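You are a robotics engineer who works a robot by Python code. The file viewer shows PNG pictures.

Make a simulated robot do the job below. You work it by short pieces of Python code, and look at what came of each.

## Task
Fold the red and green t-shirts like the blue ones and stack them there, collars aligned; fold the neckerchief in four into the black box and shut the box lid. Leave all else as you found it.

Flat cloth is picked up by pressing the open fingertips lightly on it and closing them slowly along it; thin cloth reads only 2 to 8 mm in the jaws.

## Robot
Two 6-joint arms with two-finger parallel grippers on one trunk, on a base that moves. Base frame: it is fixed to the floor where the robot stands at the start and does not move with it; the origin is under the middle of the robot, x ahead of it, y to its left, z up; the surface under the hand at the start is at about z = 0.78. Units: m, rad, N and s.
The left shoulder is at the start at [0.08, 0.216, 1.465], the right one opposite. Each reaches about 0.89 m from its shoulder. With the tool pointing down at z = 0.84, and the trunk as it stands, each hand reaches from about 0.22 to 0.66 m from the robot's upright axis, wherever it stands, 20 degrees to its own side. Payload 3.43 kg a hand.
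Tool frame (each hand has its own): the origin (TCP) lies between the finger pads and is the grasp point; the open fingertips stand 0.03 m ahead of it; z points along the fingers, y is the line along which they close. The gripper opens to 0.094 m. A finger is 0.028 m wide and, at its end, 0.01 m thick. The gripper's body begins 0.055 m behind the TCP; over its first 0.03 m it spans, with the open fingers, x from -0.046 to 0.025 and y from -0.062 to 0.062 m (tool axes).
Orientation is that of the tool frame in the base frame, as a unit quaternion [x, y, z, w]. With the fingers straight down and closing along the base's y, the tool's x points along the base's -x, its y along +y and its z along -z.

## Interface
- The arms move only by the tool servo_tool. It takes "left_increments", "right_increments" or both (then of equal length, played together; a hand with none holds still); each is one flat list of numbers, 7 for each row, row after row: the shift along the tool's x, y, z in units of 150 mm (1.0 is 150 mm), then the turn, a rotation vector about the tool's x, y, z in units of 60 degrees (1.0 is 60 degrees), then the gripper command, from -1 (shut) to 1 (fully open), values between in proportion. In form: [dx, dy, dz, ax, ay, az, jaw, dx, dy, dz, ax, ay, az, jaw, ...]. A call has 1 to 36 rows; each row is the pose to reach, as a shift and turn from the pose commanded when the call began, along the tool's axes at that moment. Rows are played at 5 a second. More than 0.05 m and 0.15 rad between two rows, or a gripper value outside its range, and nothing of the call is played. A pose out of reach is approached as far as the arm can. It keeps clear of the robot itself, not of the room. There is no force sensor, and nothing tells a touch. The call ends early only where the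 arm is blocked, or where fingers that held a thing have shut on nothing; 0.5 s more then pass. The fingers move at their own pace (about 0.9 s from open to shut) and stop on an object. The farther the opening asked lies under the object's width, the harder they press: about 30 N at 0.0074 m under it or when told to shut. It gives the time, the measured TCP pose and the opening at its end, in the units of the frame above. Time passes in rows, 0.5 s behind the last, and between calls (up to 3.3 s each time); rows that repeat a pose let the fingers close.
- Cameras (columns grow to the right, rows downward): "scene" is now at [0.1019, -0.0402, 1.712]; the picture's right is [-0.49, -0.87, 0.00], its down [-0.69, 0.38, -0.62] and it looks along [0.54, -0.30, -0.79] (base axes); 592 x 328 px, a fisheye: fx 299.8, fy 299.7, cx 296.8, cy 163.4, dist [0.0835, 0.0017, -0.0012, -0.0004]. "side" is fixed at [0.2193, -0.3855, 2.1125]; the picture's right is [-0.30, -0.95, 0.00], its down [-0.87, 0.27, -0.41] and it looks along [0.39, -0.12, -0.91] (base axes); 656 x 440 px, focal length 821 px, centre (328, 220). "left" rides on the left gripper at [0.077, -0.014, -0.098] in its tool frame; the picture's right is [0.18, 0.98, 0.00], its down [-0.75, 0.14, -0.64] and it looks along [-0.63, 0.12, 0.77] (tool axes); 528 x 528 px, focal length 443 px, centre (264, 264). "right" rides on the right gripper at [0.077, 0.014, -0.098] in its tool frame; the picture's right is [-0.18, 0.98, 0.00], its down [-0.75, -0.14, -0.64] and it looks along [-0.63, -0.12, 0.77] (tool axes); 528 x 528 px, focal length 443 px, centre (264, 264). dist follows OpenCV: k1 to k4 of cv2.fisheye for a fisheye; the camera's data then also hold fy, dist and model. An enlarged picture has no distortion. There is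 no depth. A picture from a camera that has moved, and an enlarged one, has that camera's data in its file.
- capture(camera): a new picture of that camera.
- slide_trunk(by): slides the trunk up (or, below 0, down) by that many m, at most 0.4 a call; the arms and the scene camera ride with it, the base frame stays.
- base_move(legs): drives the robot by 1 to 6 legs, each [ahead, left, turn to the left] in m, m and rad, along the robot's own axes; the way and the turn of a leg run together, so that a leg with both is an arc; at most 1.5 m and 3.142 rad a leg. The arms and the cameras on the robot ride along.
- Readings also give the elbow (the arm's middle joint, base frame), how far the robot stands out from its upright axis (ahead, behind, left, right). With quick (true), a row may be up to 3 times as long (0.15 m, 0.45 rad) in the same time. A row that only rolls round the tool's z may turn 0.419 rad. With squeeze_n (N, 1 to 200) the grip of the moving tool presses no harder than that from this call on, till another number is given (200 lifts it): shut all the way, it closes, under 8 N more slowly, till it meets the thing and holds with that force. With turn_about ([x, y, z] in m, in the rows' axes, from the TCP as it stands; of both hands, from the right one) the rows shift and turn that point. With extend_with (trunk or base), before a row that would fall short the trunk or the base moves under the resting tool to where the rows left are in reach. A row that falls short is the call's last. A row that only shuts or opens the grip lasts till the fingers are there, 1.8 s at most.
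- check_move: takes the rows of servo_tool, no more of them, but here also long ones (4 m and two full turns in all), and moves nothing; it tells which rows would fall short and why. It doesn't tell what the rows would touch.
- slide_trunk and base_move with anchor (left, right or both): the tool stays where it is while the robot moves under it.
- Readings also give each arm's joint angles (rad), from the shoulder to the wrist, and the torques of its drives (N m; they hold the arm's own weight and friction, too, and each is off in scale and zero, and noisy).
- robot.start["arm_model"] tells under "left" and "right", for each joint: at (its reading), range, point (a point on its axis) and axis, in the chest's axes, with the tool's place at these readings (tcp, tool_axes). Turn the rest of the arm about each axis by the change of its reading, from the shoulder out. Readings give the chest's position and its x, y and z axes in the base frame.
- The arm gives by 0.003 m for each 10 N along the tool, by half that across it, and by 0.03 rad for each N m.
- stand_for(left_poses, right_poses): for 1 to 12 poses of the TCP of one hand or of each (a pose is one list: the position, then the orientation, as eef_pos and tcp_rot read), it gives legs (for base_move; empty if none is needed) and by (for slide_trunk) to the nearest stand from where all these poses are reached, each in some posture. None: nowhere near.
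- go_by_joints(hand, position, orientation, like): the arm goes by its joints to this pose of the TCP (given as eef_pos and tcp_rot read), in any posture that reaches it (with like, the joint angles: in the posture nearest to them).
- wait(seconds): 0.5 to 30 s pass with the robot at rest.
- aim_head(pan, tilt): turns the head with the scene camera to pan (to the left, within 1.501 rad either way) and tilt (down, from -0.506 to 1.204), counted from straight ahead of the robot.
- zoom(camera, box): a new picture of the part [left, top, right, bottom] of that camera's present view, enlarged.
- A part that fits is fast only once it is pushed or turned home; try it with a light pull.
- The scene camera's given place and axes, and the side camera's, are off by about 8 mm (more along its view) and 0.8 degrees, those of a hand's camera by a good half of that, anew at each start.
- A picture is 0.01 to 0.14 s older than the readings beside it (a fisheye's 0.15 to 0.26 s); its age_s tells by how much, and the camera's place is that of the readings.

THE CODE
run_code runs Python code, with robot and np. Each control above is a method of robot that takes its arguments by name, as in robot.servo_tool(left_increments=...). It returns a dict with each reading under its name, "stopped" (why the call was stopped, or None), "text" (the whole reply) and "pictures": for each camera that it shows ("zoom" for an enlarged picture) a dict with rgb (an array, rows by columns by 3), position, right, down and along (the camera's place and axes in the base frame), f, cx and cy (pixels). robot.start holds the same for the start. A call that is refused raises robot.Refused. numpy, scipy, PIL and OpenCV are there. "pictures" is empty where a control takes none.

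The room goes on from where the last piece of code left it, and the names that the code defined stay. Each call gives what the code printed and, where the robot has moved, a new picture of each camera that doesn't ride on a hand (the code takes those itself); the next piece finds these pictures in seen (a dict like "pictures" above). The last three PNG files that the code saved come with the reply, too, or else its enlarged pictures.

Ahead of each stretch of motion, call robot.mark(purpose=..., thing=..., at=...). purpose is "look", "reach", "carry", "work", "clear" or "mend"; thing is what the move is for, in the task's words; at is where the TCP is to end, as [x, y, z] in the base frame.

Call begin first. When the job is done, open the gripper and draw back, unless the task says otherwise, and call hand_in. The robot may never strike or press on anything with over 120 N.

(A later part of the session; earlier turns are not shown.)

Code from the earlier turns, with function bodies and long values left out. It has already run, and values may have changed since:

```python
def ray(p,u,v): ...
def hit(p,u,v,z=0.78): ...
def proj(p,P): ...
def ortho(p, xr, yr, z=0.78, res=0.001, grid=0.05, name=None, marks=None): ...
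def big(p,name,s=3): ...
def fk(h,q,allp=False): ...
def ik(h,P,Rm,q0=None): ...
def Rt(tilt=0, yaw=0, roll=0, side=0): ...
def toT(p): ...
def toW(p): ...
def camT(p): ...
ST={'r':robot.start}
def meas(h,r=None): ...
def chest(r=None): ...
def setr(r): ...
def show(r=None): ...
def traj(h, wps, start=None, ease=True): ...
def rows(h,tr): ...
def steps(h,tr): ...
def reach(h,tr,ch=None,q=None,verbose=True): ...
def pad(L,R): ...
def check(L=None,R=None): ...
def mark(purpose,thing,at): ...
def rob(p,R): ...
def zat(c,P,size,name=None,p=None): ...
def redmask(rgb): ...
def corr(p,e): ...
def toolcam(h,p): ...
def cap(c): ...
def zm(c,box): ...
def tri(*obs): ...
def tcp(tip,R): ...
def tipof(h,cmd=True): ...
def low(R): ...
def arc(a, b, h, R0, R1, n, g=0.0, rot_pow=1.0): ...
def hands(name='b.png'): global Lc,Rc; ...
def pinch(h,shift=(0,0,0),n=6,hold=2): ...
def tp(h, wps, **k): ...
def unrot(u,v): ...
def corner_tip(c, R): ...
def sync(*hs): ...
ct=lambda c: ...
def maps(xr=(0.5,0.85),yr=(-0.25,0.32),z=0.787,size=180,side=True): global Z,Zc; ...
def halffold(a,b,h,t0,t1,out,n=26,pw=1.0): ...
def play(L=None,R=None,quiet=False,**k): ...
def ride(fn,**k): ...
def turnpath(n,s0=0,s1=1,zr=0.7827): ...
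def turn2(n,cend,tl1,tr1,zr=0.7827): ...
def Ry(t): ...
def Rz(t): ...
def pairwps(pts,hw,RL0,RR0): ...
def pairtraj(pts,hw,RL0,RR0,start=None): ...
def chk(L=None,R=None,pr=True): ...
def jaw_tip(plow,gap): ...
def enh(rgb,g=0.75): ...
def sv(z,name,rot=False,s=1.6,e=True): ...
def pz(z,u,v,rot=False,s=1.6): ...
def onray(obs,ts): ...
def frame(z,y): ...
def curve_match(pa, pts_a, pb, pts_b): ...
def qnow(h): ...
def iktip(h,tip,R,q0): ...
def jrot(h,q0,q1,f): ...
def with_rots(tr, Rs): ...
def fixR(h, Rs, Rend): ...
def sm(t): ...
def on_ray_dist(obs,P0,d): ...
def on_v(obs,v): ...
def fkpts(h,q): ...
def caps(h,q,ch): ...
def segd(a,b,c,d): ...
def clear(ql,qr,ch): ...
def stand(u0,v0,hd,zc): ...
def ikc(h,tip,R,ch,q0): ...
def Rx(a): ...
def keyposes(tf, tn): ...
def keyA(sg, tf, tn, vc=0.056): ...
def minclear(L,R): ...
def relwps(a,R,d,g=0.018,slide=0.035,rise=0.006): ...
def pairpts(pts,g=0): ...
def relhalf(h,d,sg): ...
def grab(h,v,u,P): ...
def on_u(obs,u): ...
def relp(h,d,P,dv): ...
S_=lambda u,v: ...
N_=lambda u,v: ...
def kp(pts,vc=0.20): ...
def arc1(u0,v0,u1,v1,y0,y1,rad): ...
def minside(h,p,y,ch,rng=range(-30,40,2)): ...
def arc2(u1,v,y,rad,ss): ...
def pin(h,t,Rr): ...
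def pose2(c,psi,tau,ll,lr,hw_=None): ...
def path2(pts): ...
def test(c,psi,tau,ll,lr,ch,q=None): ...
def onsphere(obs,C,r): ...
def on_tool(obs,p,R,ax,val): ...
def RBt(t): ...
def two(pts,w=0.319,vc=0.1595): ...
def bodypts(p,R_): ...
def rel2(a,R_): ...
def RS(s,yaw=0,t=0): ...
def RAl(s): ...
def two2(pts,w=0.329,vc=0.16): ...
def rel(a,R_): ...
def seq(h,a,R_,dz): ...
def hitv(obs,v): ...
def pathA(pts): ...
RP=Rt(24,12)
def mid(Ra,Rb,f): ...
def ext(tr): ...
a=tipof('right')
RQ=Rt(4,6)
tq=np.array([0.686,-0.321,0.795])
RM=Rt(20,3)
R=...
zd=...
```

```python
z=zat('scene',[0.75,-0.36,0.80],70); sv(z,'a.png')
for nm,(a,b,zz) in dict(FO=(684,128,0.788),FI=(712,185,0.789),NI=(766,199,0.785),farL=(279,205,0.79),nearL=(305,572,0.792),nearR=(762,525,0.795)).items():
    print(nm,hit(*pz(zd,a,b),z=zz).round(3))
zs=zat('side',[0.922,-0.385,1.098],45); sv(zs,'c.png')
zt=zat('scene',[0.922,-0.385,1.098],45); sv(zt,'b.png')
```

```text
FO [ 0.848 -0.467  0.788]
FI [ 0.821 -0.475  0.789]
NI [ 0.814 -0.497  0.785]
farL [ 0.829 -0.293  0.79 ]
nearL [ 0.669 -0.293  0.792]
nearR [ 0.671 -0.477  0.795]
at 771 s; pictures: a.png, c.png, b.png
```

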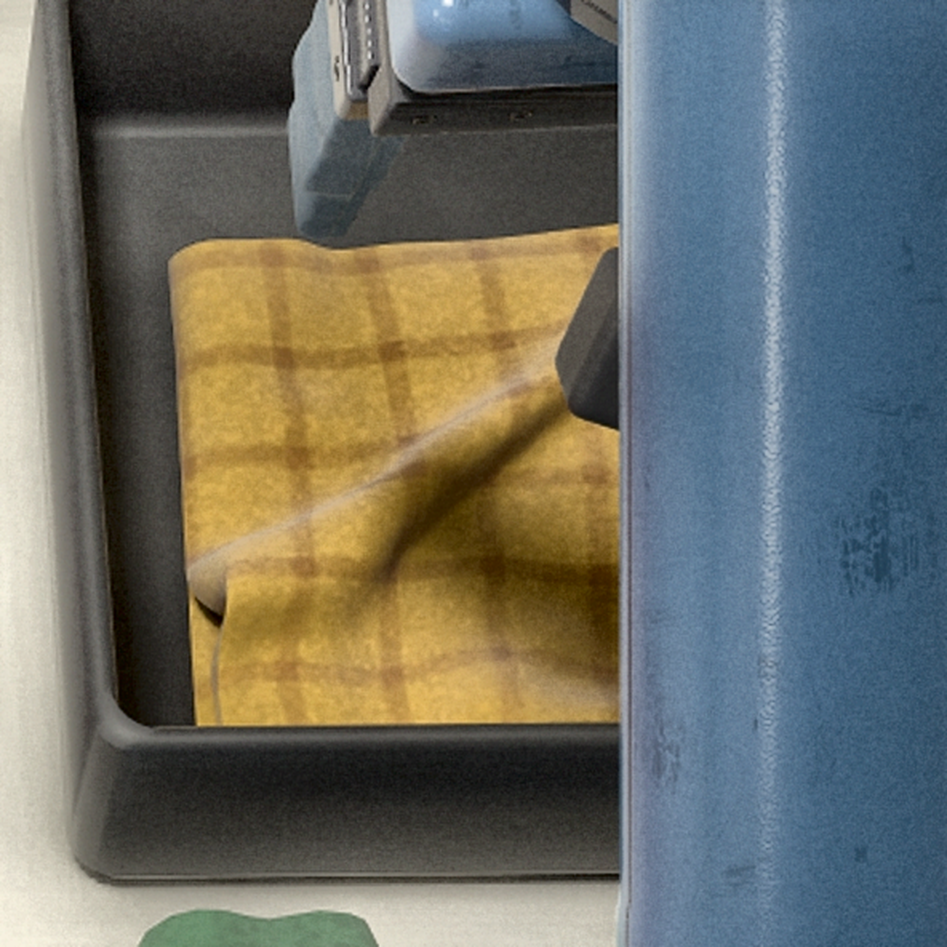

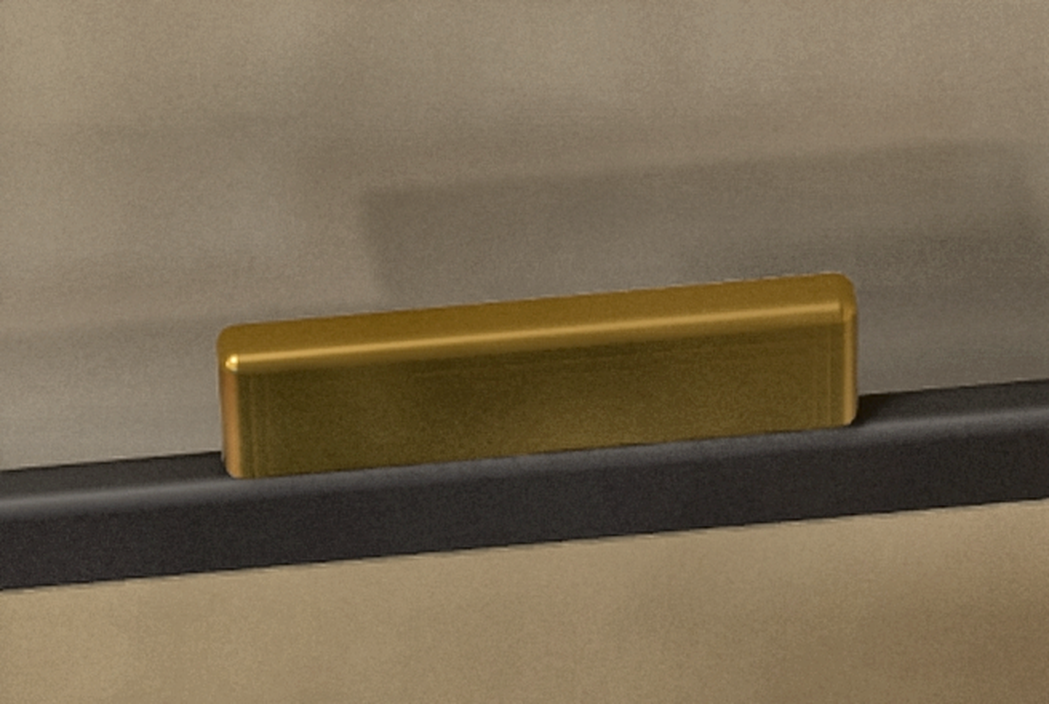

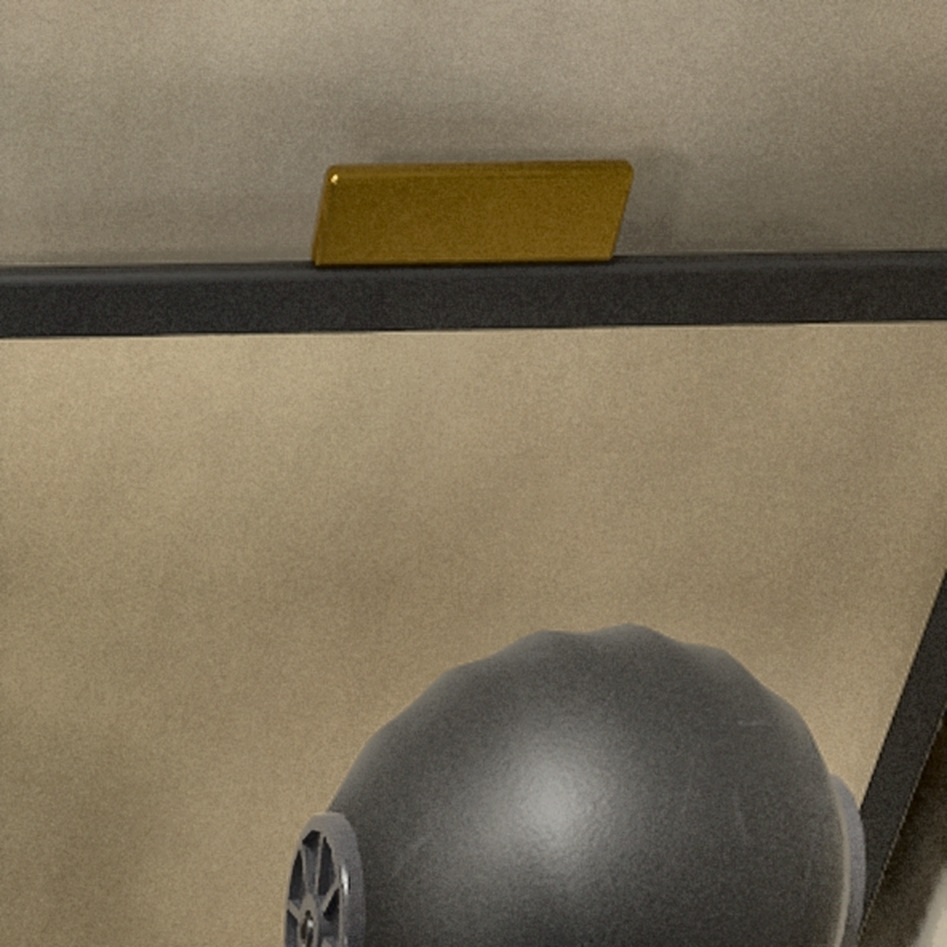

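```python
print('top L (highlight)',tri(pz(zs,233,360),pz(zt,335,179)))
print('top R',tri(pz(zs,845,310),pz(zt,627,172)))
print('base L',tri(pz(zs,226,476),pz(zt,314,266)))
print('base R',tri(pz(zs,856,424),pz(zt,613,261)))
zb=zat('side',[0.92,-0.385,1.09],130); zc_=zat('scene',[0.92,-0.385,1.09],130); sv(zb,'c.png'); sv(zc_,'b.png')
print(cap('scene')['position'],cap('side')['position'])
```

```text
top L (highlight) (array([ 0.924 , -0.3556,  1.0999]), [1.4, 1.4])
top R (array([ 0.9235, -0.4121,  1.101 ]), [1.6, 1.6])
base L (array([ 0.921 , -0.3546,  1.0845]), [1.2, 1.2])
base R (array([ 0.9206, -0.4135,  1.0851]), [1.2, 1.2])
[ 0.24214941 -0.16361739  1.52751925] [ 0.29373904 -0.33154207  2.11446891]
at 771 s; pictures: c.png, b.png
```

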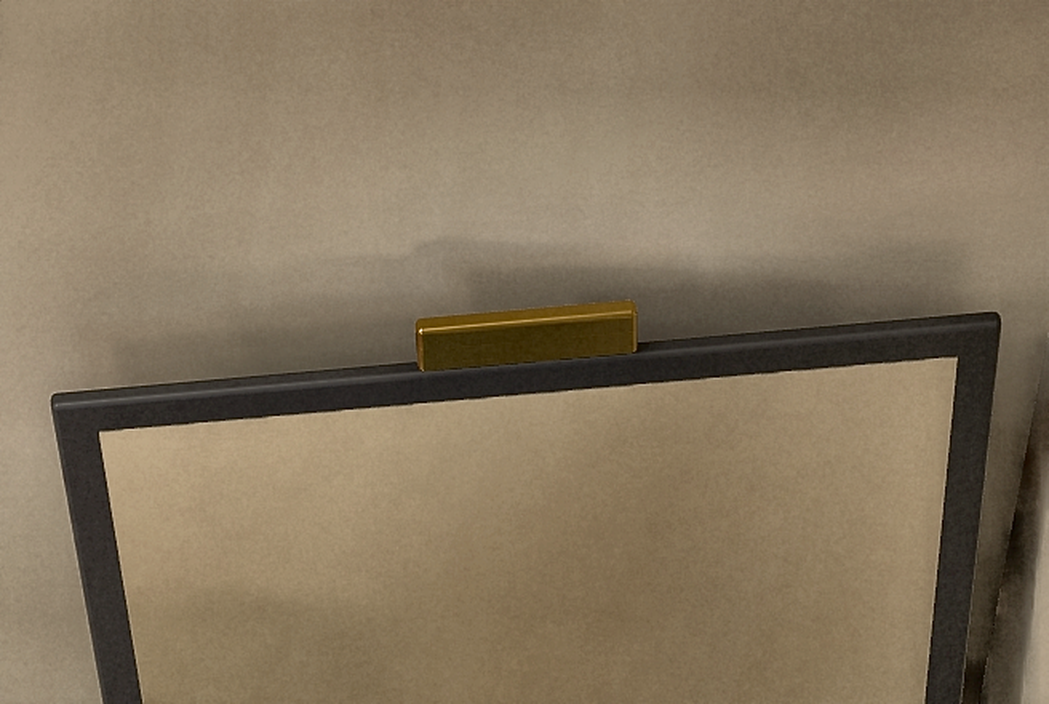

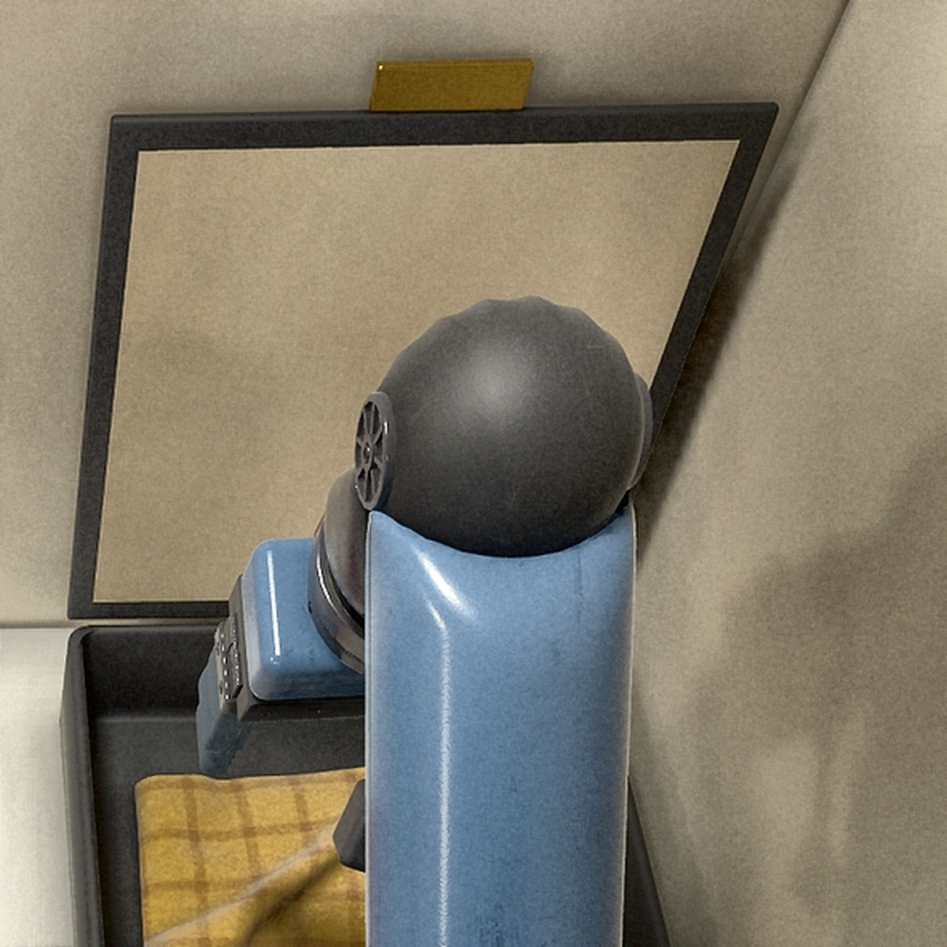

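```python
s=cap('scene'); d=cap('side')
zk=zat('scene',[0.935,-0.533,1.15],60); sv(zk,'a.png')
zk2=zat('side',[0.935,-0.533,1.2],120); sv(zk2,'c.png')
zk3=zat('scene',[0.935,-0.18,0.78],50); sv(zk3,'b.png')
```

```text
at 771 s; pictures: a.png, c.png, b.png
```

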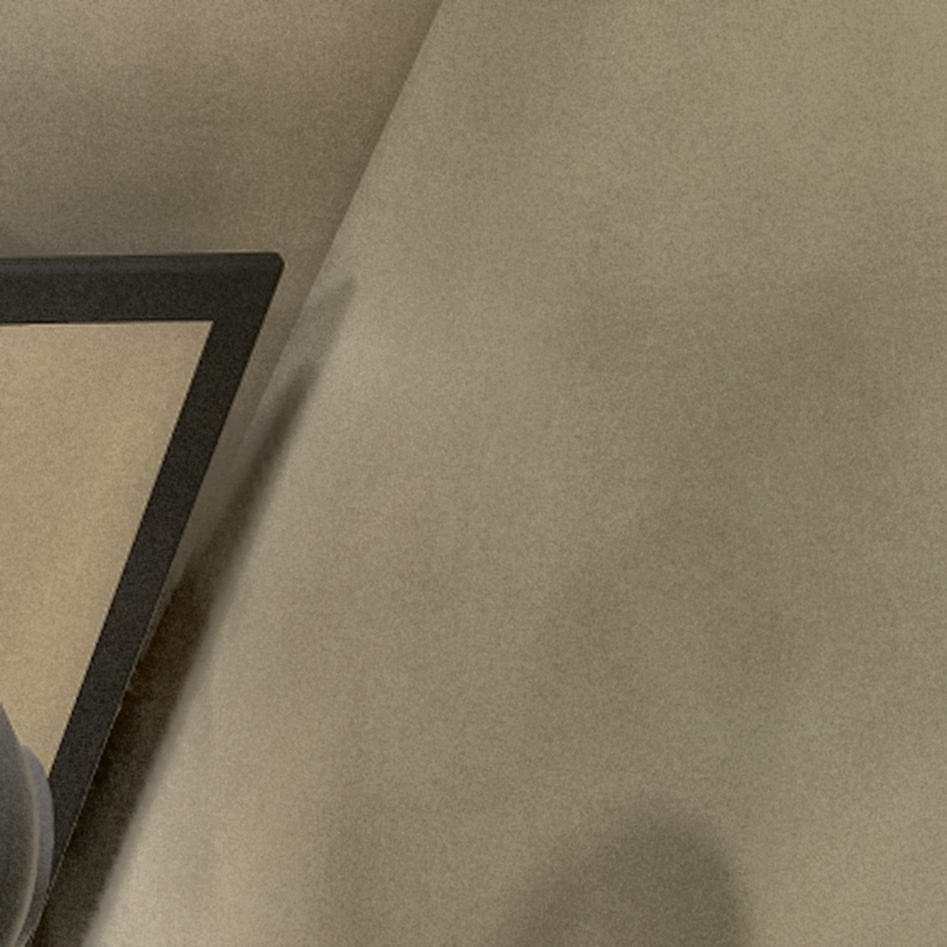

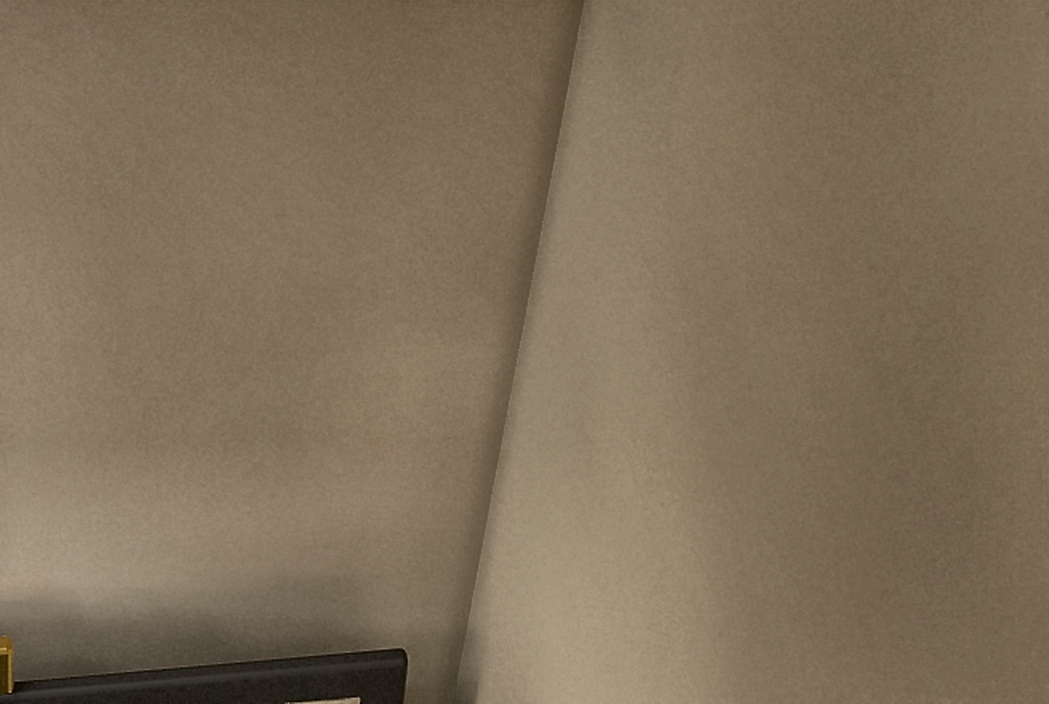

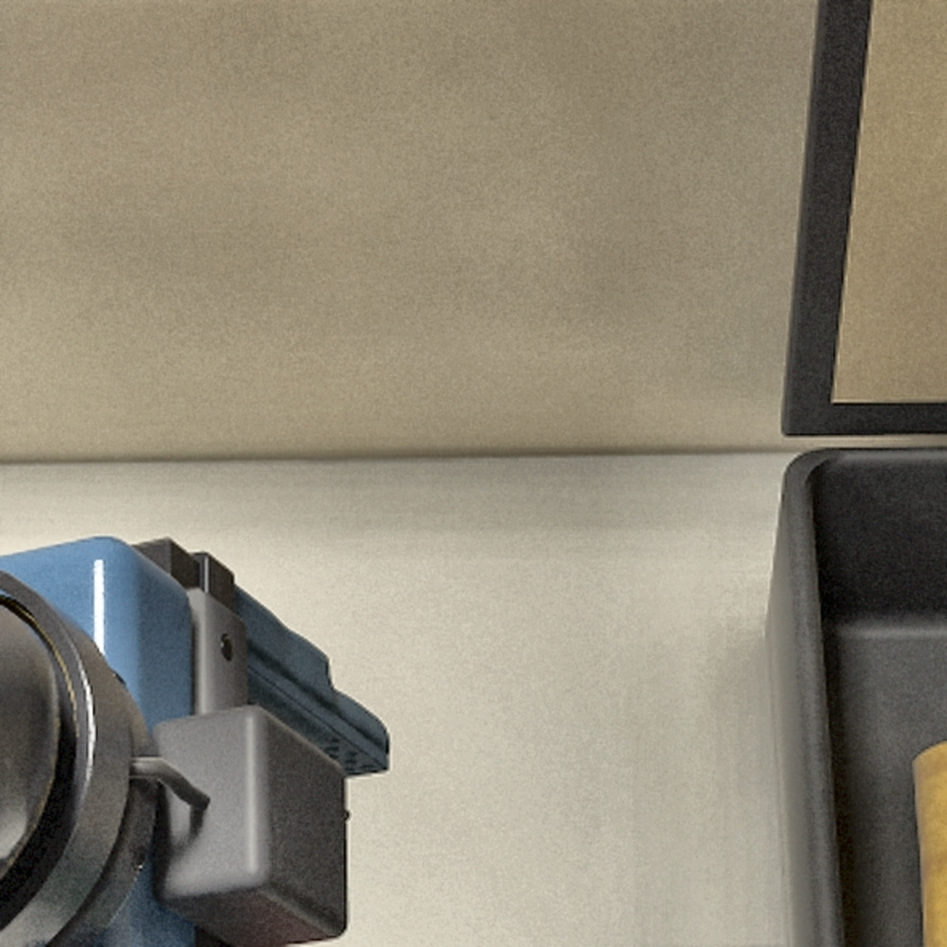

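```python
def az(obs):
    p,a,b=obs; d=ray(p,a,b); return np.array(p['position'][:2]),d[:2]/np.linalg.norm(d[:2])
def isect(o1,o2):
    (p1,d1),(p2,d2)=az(o1),az(o2); t=np.linalg.solve(np.c_[d1,-d2],p2-p1); return (p1+t[0]*d1).round(4)
print('corner',isect(pz(zk,442,2),pz(zk2,584,2)),isect(pz(zk,330,245),pz(zk2,470,610)))
print('lid top right corner',tri(pz(zk,283,262),pz(zk2,407,660)),'lining',tri(pz(zk,212,321),pz(zk2,360,698)))
print('table back edge',hit(*pz(zk3,400,457),z=0.78).round(4))
H=np.array([0.8865,0.8465])
def piv(el,r): e=np.radians(el); return np.array([H[0]-r*np.cos(e),-0.384,H[1]+r*np.sin(e)])
for zc in (1.29,1.333):
    ch=stand(0.147,-0.166,0,zc); q=qnow('right')
    for el in (98,85,70,55,40,25,10,0):
        P=piv(el,0.252); print(zc,el,P.round(3),[t for t in range(0,80,5) if ikc('right',P,Rt(t),ch,q)[1]<0.001])
```

```text
corner [ 0.9579 -0.5384] [ 0.96   -0.5396]
lid top right corner (array([ 0.9213, -0.5125,  1.0844]), [1.3, 1.3]) lining (array([ 0.9179, -0.5012,  1.0737]), [1.3, 1.3])
table back edge [ 0.9442 -0.1579  0.78  ]
1.29 98 [ 0.922 -0.384  1.096] [5, 10, 15, 20, 25, 30, 35, 40, 45, 50, 55, 60, 65, 70, 75]
1.29 85 [ 0.865 -0.384  1.098] [30, 35, 40, 45, 50, 55, 60, 65, 70, 75]
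1.29 70 [ 0.8   -0.384  1.083] [40, 45, 50, 55, 60, 65, 70, 75]
1.29 55 [ 0.742 -0.384  1.053] [40, 45, 50, 55, 60, 65, 70, 75]
1.29 40 [ 0.693 -0.384  1.008] [35, 40, 45, 50, 55, 60, 65, 70, 75]
1.29 25 [ 0.658 -0.384  0.953] [30, 35, 40, 45, 50, 55, 60, 65, 70, 75]
1.29 10 [ 0.638 -0.384  0.89 ] [20, 25, 30, 35, 40, 45, 50, 55, 60, 65, 70, 75]
1.29 0 [ 0.634 -0.384  0.846] [10, 15, 20, 25, 30, 35, 40, 45, 50, 55, 60, 65, 70, 75]
1.333 98 [ 0.922 -0.384  1.096] [5, 10, 15, 20, 25, 30, 35, 40, 45, 50, 55, 60, 65, 70, 75]
1.333 85 [ 0.865 -0.384  1.098] [20, 25, 30, 35, 40, 45, 50, 55, 60, 65, 70, 75]
1.333 70 [ 0.8   -0.384  1.083] [30, 35, 40, 45, 50, 55, 60, 65, 70, 75]
1.333 55 [ 0.742 -0.384  1.053] [35, 40, 45, 50, 55, 60, 65, 70, 75]
1.333 40 [ 0.693 -0.384  1.008] [30, 35, 40, 45, 50, 55, 60, 65, 70, 75]
1.333 25 [ 0.658 -0.384  0.953] [20, 25, 30, 35, 40, 45, 50, 55, 60, 65, 70, 75]
1.333 10 [ 0.638 -0.384  0.89 ] [10, 15, 20, 25, 30, 35, 40, 45, 50, 55, 60, 65, 70, 75]
1.333 0 [ 0.634 -0.384  0.846] [5, 10, 15, 20, 25, 30, 35, 40, 45, 50, 55, 60, 65, 70, 75]
at 771 s; pictures: none, as the robot has not moved
```

```python
H=np.array([0.8885,0.846]); VT=-0.384
def lidpose(el,tau,r=0.2556,d=0.007,w=0.004,v=None):
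    e=np.radians(el); R_=Rt(tau)
    P=np.array([H[0]-r*np.cos(e),VT if v is None else v,H[1]+r*np.sin(e)])
    return P+d*R_[:,2]+w*R_[:,0],R_       # fingertip centre
tg,RG=lidpose(98.3,37); print(tg)
pre=tg-0.03*RG[:,2]
R=tp('right',[(np.array([0.80,-0.365,1.02]),Rt(36),0.084,4),(np.array([0.865,-0.38,1.10]),Rt(40),0.084,4),(pre,RG,0.084,3)])
if chk(None,R) and minclear(None,R)>0.02:
    mark('reach','box lid',tcp(tg,RG)); play(None,R)
    hands(); sv(Rc,'a.png',True,1.8)
    zs=zat('side',[0.90,-0.385,1.1],120); sv(zs,'c.png')
```

```text
[ 0.92641561 -0.384       1.09092508]
every row is in reach
clear [0.13 0.14 0.15 0.16 0.18 0.18 0.19 0.19 0.18 0.18 0.18] ik 0.0
left at [ 0.6412 -0.1363  0.9628] off cmd [ 0.8  2.4 -3.3] rot err [-1.2  0.7  0.2] gap 0.094 tq [2.97, 12.42, -0.31, 6.17, 0.33, 0.28, 0.29]
right at [ 0.8915 -0.381   1.1376] off cmd [ 1.2  3.  -1.2] rot err [-0.8  0.1 -0.4] gap 0.084 tq [-1.27, 20.77, -0.02, 6.44, 0.03, 0.69, 0.07]
stopped None | chest [ 0.147 -0.166  1.29 ] clock 773.1
at 773 s; pictures: scene, side, b.png, a.png, c.png
```

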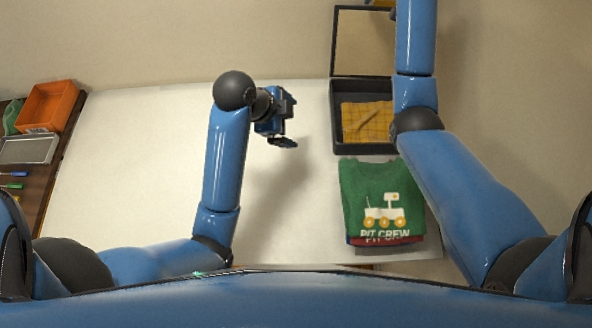

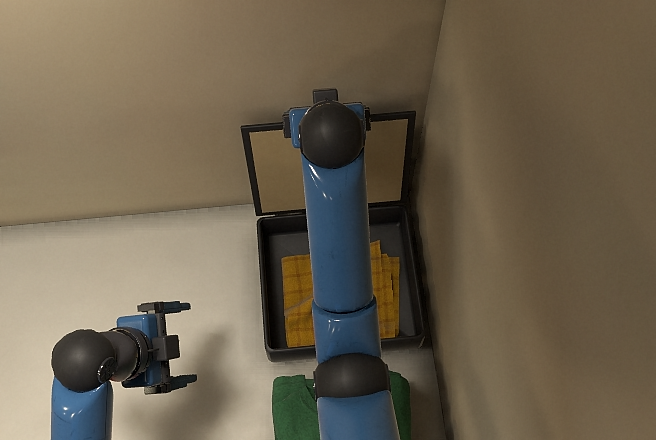

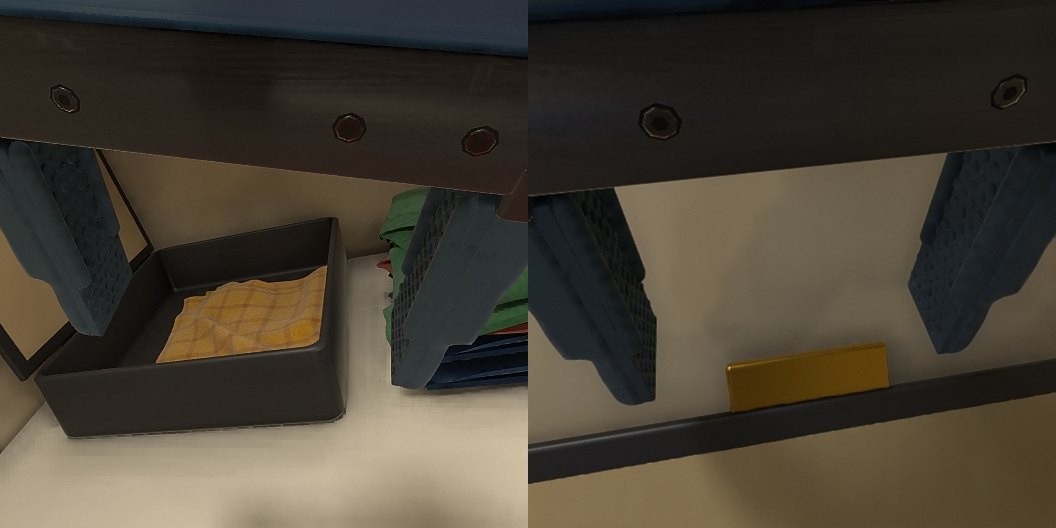

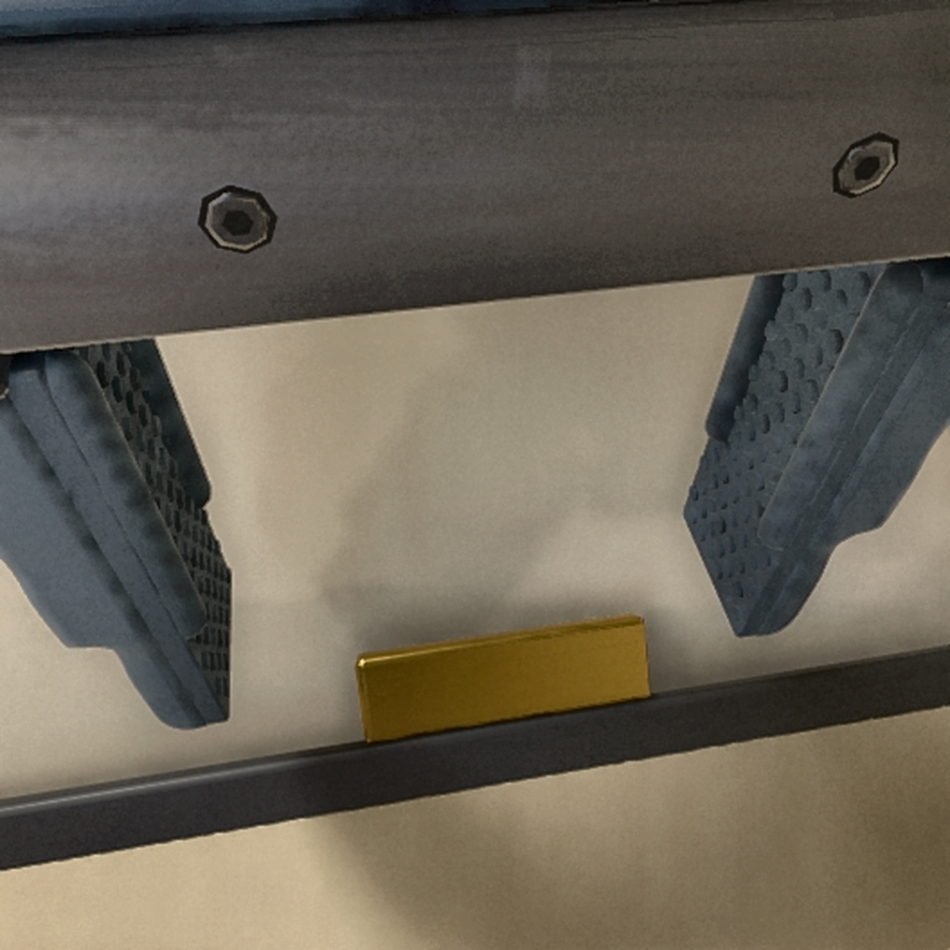

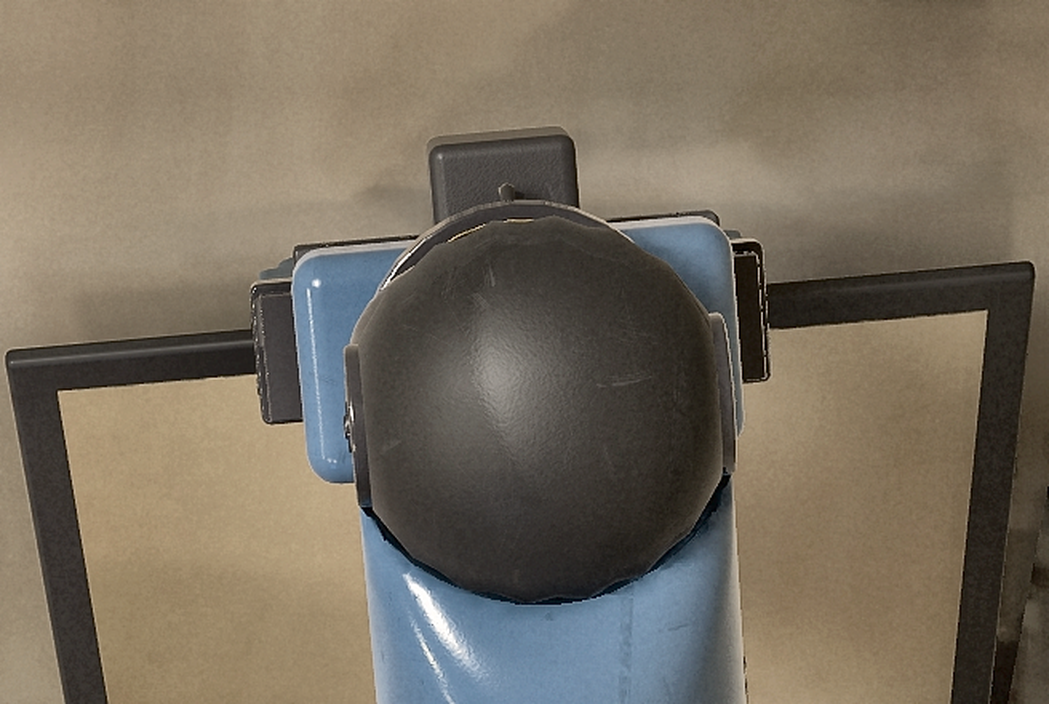

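```python
print('top L',tri(pz(zb,421,333),pz(Rc,361,662,True,1.8)))
print('top R',tri(pz(zb,633,314),pz(Rc,641,619,True,1.8)))
print('base L',tri(pz(zb,419,370),pz(Rc,367,741,True,1.8)))
print('base R',tri(pz(zb,637,351),pz(Rc,651,696,True,1.8)))
p,Rm=meas('right'); g=ST['r']['right_finger_gap']
for nm,(sx,sy),(a,b) in [('L near',(1,1),(229,720)),('L far',(-1,1),(231,570)),('R near',(1,-1),(738,636)),('R far',(-1,-1),(684,517))]:
    P=p+Rm@np.array([sx*0.013,sy*g/2,0.03]); x,y=proj(Rc,P); 
    o=np.array(Rc['position']); dd=ray(*pz(Rc,a,b,True,1.8)); ot=Rm.T@(o-p); dt=Rm.T@dd; Q=ot+dt*(0.03-ot[2])/dt[2]
    print(nm,round((528-x)*1.8),round((528-y)*1.8),'seen',a,b,'tool',Q.round(4))
print('tip meas',(p+0.03*Rm[:,2]).round(4))
zk=zat('scene',[0.61,-0.38,0.85],70); sv(zk,'b.png')
```

```text
top L (array([ 0.9215, -0.358 ,  1.1018]), [1.2, 1.2])
top R (array([ 0.9209, -0.4143,  1.1024]), [1.0, 1.0])
base L (array([ 0.9199, -0.357 ,  1.0859]), [1.3, 1.3])
base R (array([ 0.9195, -0.4153,  1.086 ]), [0.8, 0.8])
L near 238 722 seen 229 720 tool [0.0123 0.0435 0.03  ]
L far 239 587 seen 231 570 tool [-0.017   0.0435  0.03  ]
R near 730 638 seen 738 636 tool [ 0.0128 -0.0435  0.03  ]
R far 679 521 seen 684 517 tool [-0.0136 -0.0433  0.03  ]
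tip meas [ 0.9095 -0.3815  1.1136]
at 773 s; pictures: b.png
```

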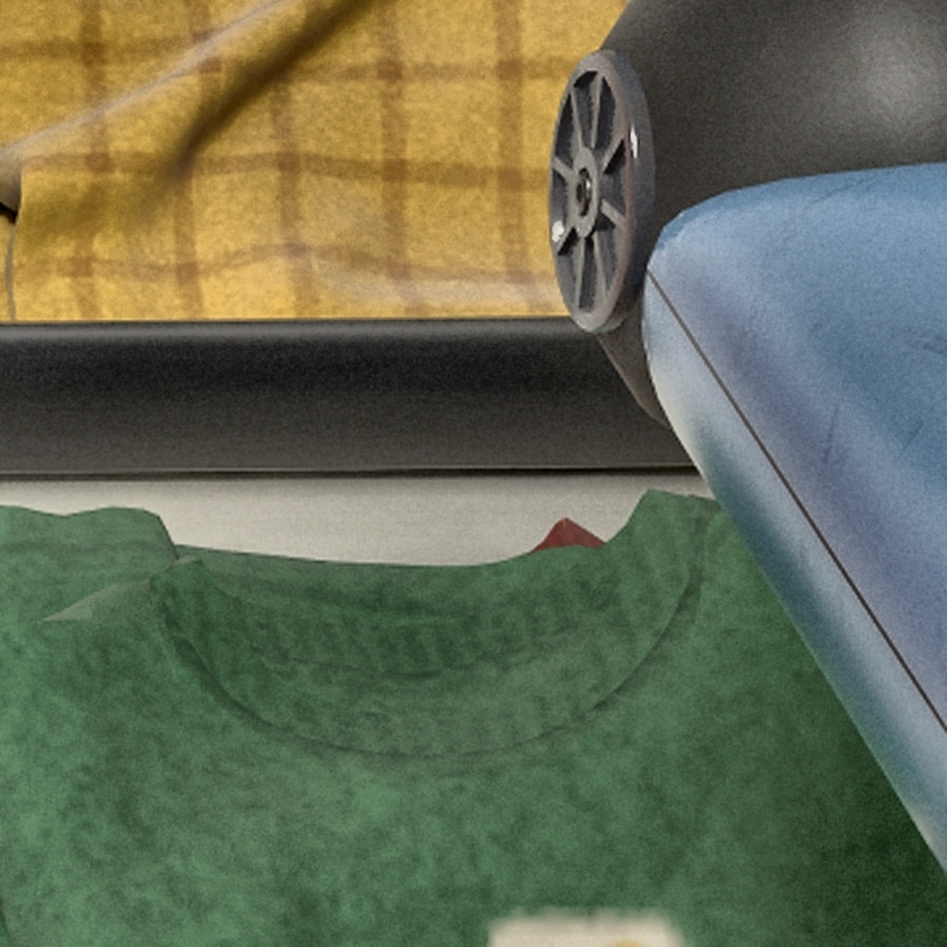

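```python
OFF=np.array([0.0012,0.0025,-0.0012]); VT=-0.387; RL_=0.2564
tg,RG=lidpose(97.8,37,r=RL_); print(tg)
tg=tg-OFF
mark('reach','box lid',tcp(tg,RG))
play(None,tp('right',[(tg,RG,0.074,4)]))
p,Rm=meas('right'); print('tip',(p+0.03*Rm[:,2]).round(4))
mark('work','box lid',tcp(tg,RG))
play(None,[(tcp(tg,RG),RG,0.0)],squeeze_n=10)
hands(); sv(Rc,'a.png',True,1.8)
```

```text
[ 0.92431564 -0.387       1.09203004]
left at [ 0.6415 -0.1364  0.9628] off cmd [ 1.   2.4 -3.3] rot err [-1.2  0.7  0.2] gap 0.094 tq [3.03, 12.22, -0.25, 5.9, 0.32, 0.3, 0.2]
right at [ 0.9064 -0.3869  1.1153] off cmd [ 1.3  2.6 -1.9] rot err [-0.8  0.2 -0.4] gap 0.0737 tq [-0.64, 20.38, -0.07, 7.33, 0.04, 0.74, 0.03]
stopped None | chest [ 0.147 -0.166  1.29 ] clock 774.2
tip [ 0.9244 -0.3873  1.0913]
left at [ 0.6414 -0.1368  0.9628] off cmd [ 1.   2.  -3.3] rot err [-1.2  0.7  0.2] gap 0.094 tq [2.46, 12.35, -0.1, 6.07, 0.31, 0.28, 0.23]
right at [ 0.9064 -0.3873  1.1155] off cmd [ 1.3  2.2 -1.7] rot err [-0.7  0.4 -0.4] gap 0.06 tq [-1.9, 21.76, -0.05, 7.02, 0.42, 0.82, 0.04]
stopped None | chest [ 0.147 -0.167  1.29 ] clock 776.0
at 776 s; pictures: scene, side, b.png, a.png
```

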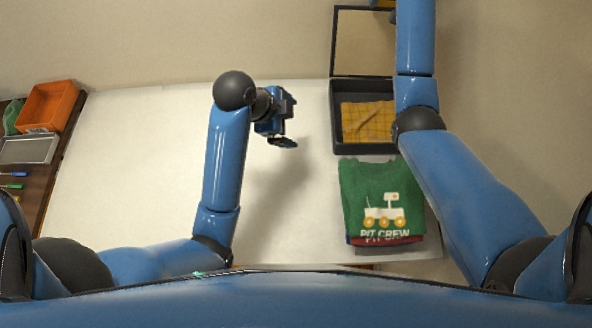

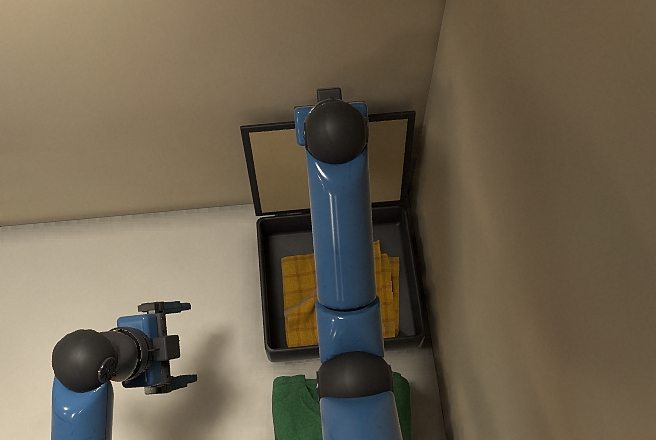

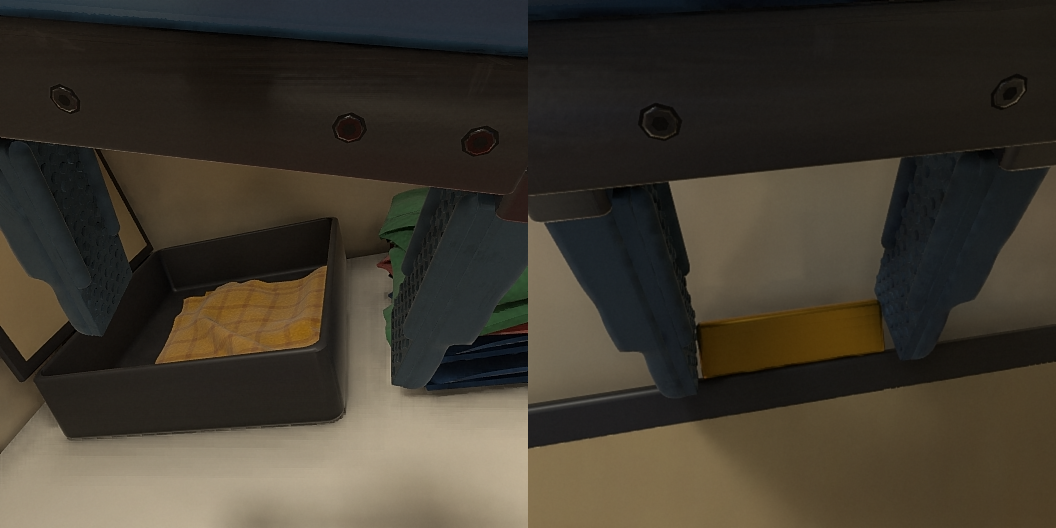

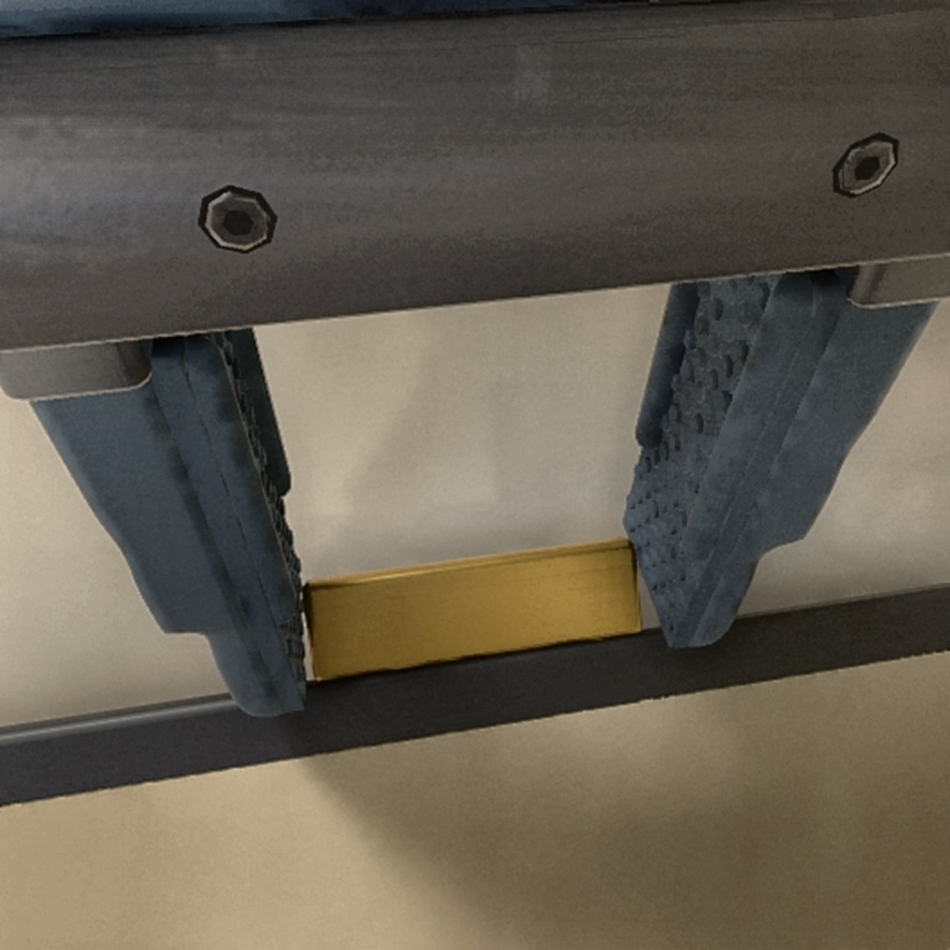

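```python
Rprev=None
zr=zm('right',[150,110,390,350]); sv(zr,'a.png',True,1.8)
p,Rm=meas('right')
def pairdepth(o1,o2,W):
    o=Rm.T@(np.array(o1[0]['position'])-p); d1=Rm.T@ray(*o1); d2=Rm.T@ray(*o2)
    from scipy.optimize import least_squares as ls
    e=Rm.T@np.array([0,1.,0])
    s=ls(lambda x:(o+x[0]*d1)-(o+x[1]*d2)-W*e,[0.15,0.15]); return (o+s.x[0]*d1).round(4),(o+s.x[1]*d2).round(4)
for W in (0.059,0.060,0.061):
    print(W,'top',*pairdepth(pz(Rc,305,585,True,1.8),pz(Rc,634,541,True,1.8),W),'base',*pairdepth(pz(Rc,316,681,True,1.8),pz(Rc,641,631,True,1.8),W))
print('side-cam width at',[(u,round(float(np.linalg.norm(hitv0-hitv1)),4)) for u in (0.92,0.925,0.93) for hitv0,hitv1 in [[(lambda o,d:o+d*(u-o[0])/d[0])(np.array(zb['position']),ray(*pz(zb,a,b))) for a,b in ((416,335),(637,315))]]])
```

```text
0.059 top [-0.0064  0.0291  0.0228] [-0.0059 -0.0299  0.0239] base [0.0056 0.0297 0.0348] [ 0.0059 -0.0293  0.0357]
0.06 top [-0.0077  0.0294  0.0248] [-0.0072 -0.0306  0.0259] base [0.0045 0.0299 0.037 ] [ 0.0048 -0.0301  0.0379]
0.061 top [-0.0091  0.0296  0.0268] [-0.0085 -0.0314  0.0279] base [0.0034 0.0302 0.0392] [ 0.0037 -0.0308  0.0401]
side-cam width at [(0.92, 0.0589), (0.925, 0.0594), (0.93, 0.0599)]
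at 776 s; pictures: a.png
```

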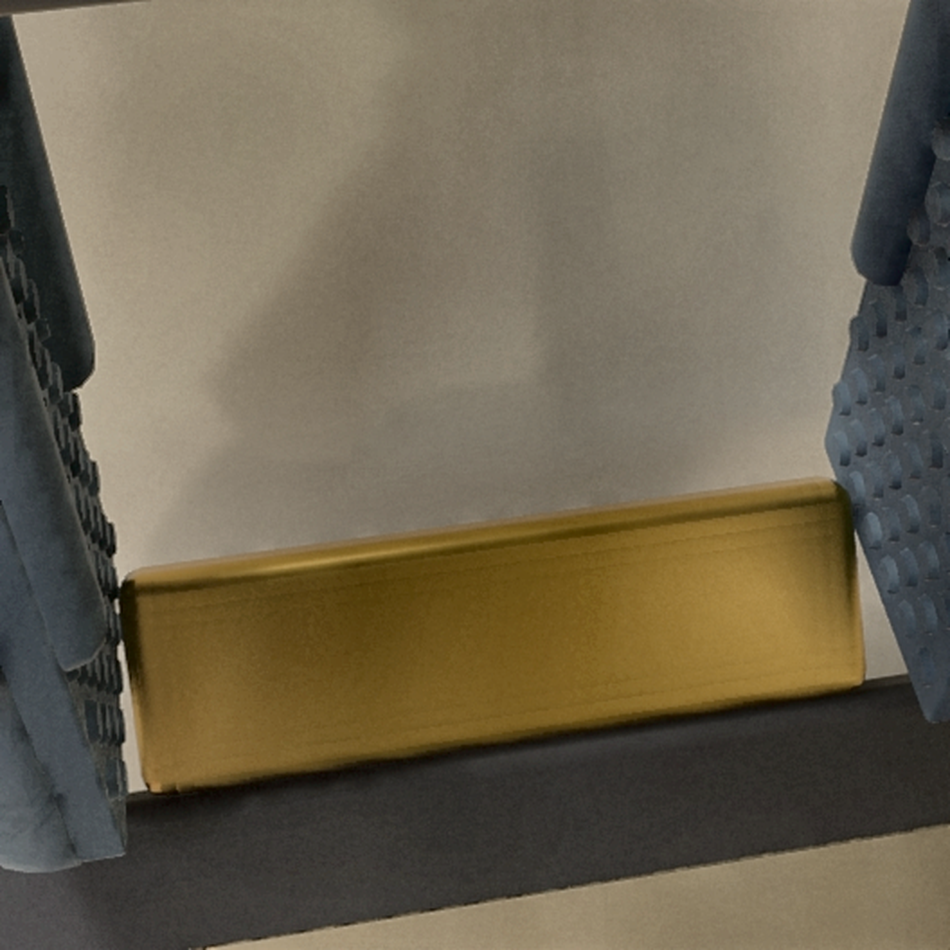

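```python
p,Rm=meas('right')
print('tab top',(p+Rm@np.array([-0.0075,0,0.0258])).round(4),'base',(p+Rm@np.array([0.0046,0,0.0378])).round(4))
tg2=tg+RG@np.array([-0.0008,0,0.0052])+[0,0.0005,0]
mark('reach','box lid',tcp(tg2,RG))
play(None,[(tcp(tg,RG),RG,0.068),(tcp((tg+tg2)/2,RG),RG,0.068),(tcp(tg2,RG),RG,0.068)])
mark('work','box lid',tcp(tg2,RG))
play(None,[(tcp(tg2,RG),RG,0.0)],squeeze_n=10)
hands(); zr=zm('right',[150,110,390,350]); sv(zr,'a.png',True,1.8)
```

```text
tab top [ 0.9278 -0.3876  1.0993] base [ 0.9253 -0.3878  1.0824]
left at [ 0.6413 -0.1362  0.9629] off cmd [ 0.8  2.6 -3.2] rot err [-1.2  0.7  0.2] gap 0.094 tq [2.55, 12.43, 0.07, 5.98, 0.33, 0.26, 0.22]
right at [ 0.9099 -0.386   1.1117] off cmd [ 1.1  3.  -1.8] rot err [-0.6 -0.2 -0.4] gap 0.068 tq [0.16, 20.51, -0.17, 6.69, 0.07, 0.67, -0.02]
stopped None | chest [ 0.147 -0.166  1.29 ] clock 777.4
left at [ 0.6412 -0.1363  0.9629] off cmd [ 0.8  2.4 -3.2] rot err [-1.2  0.7  0.2] gap 0.094 tq [2.84, 12.16, 0.1, 6.53, 0.35, 0.33, 0.18]
right at [ 0.9098 -0.3868  1.1118] off cmd [ 0.9  2.2 -1.7] rot err [-0.6 -0.2 -0.4] gap 0.06 tq [-0.7, 20.2, -0.29, 6.57, 0.13, 0.6, 0.02]
stopped None | chest [ 0.147 -0.166  1.29 ] clock 778.5
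at 779 s; pictures: scene, side, b.png, a.png
```

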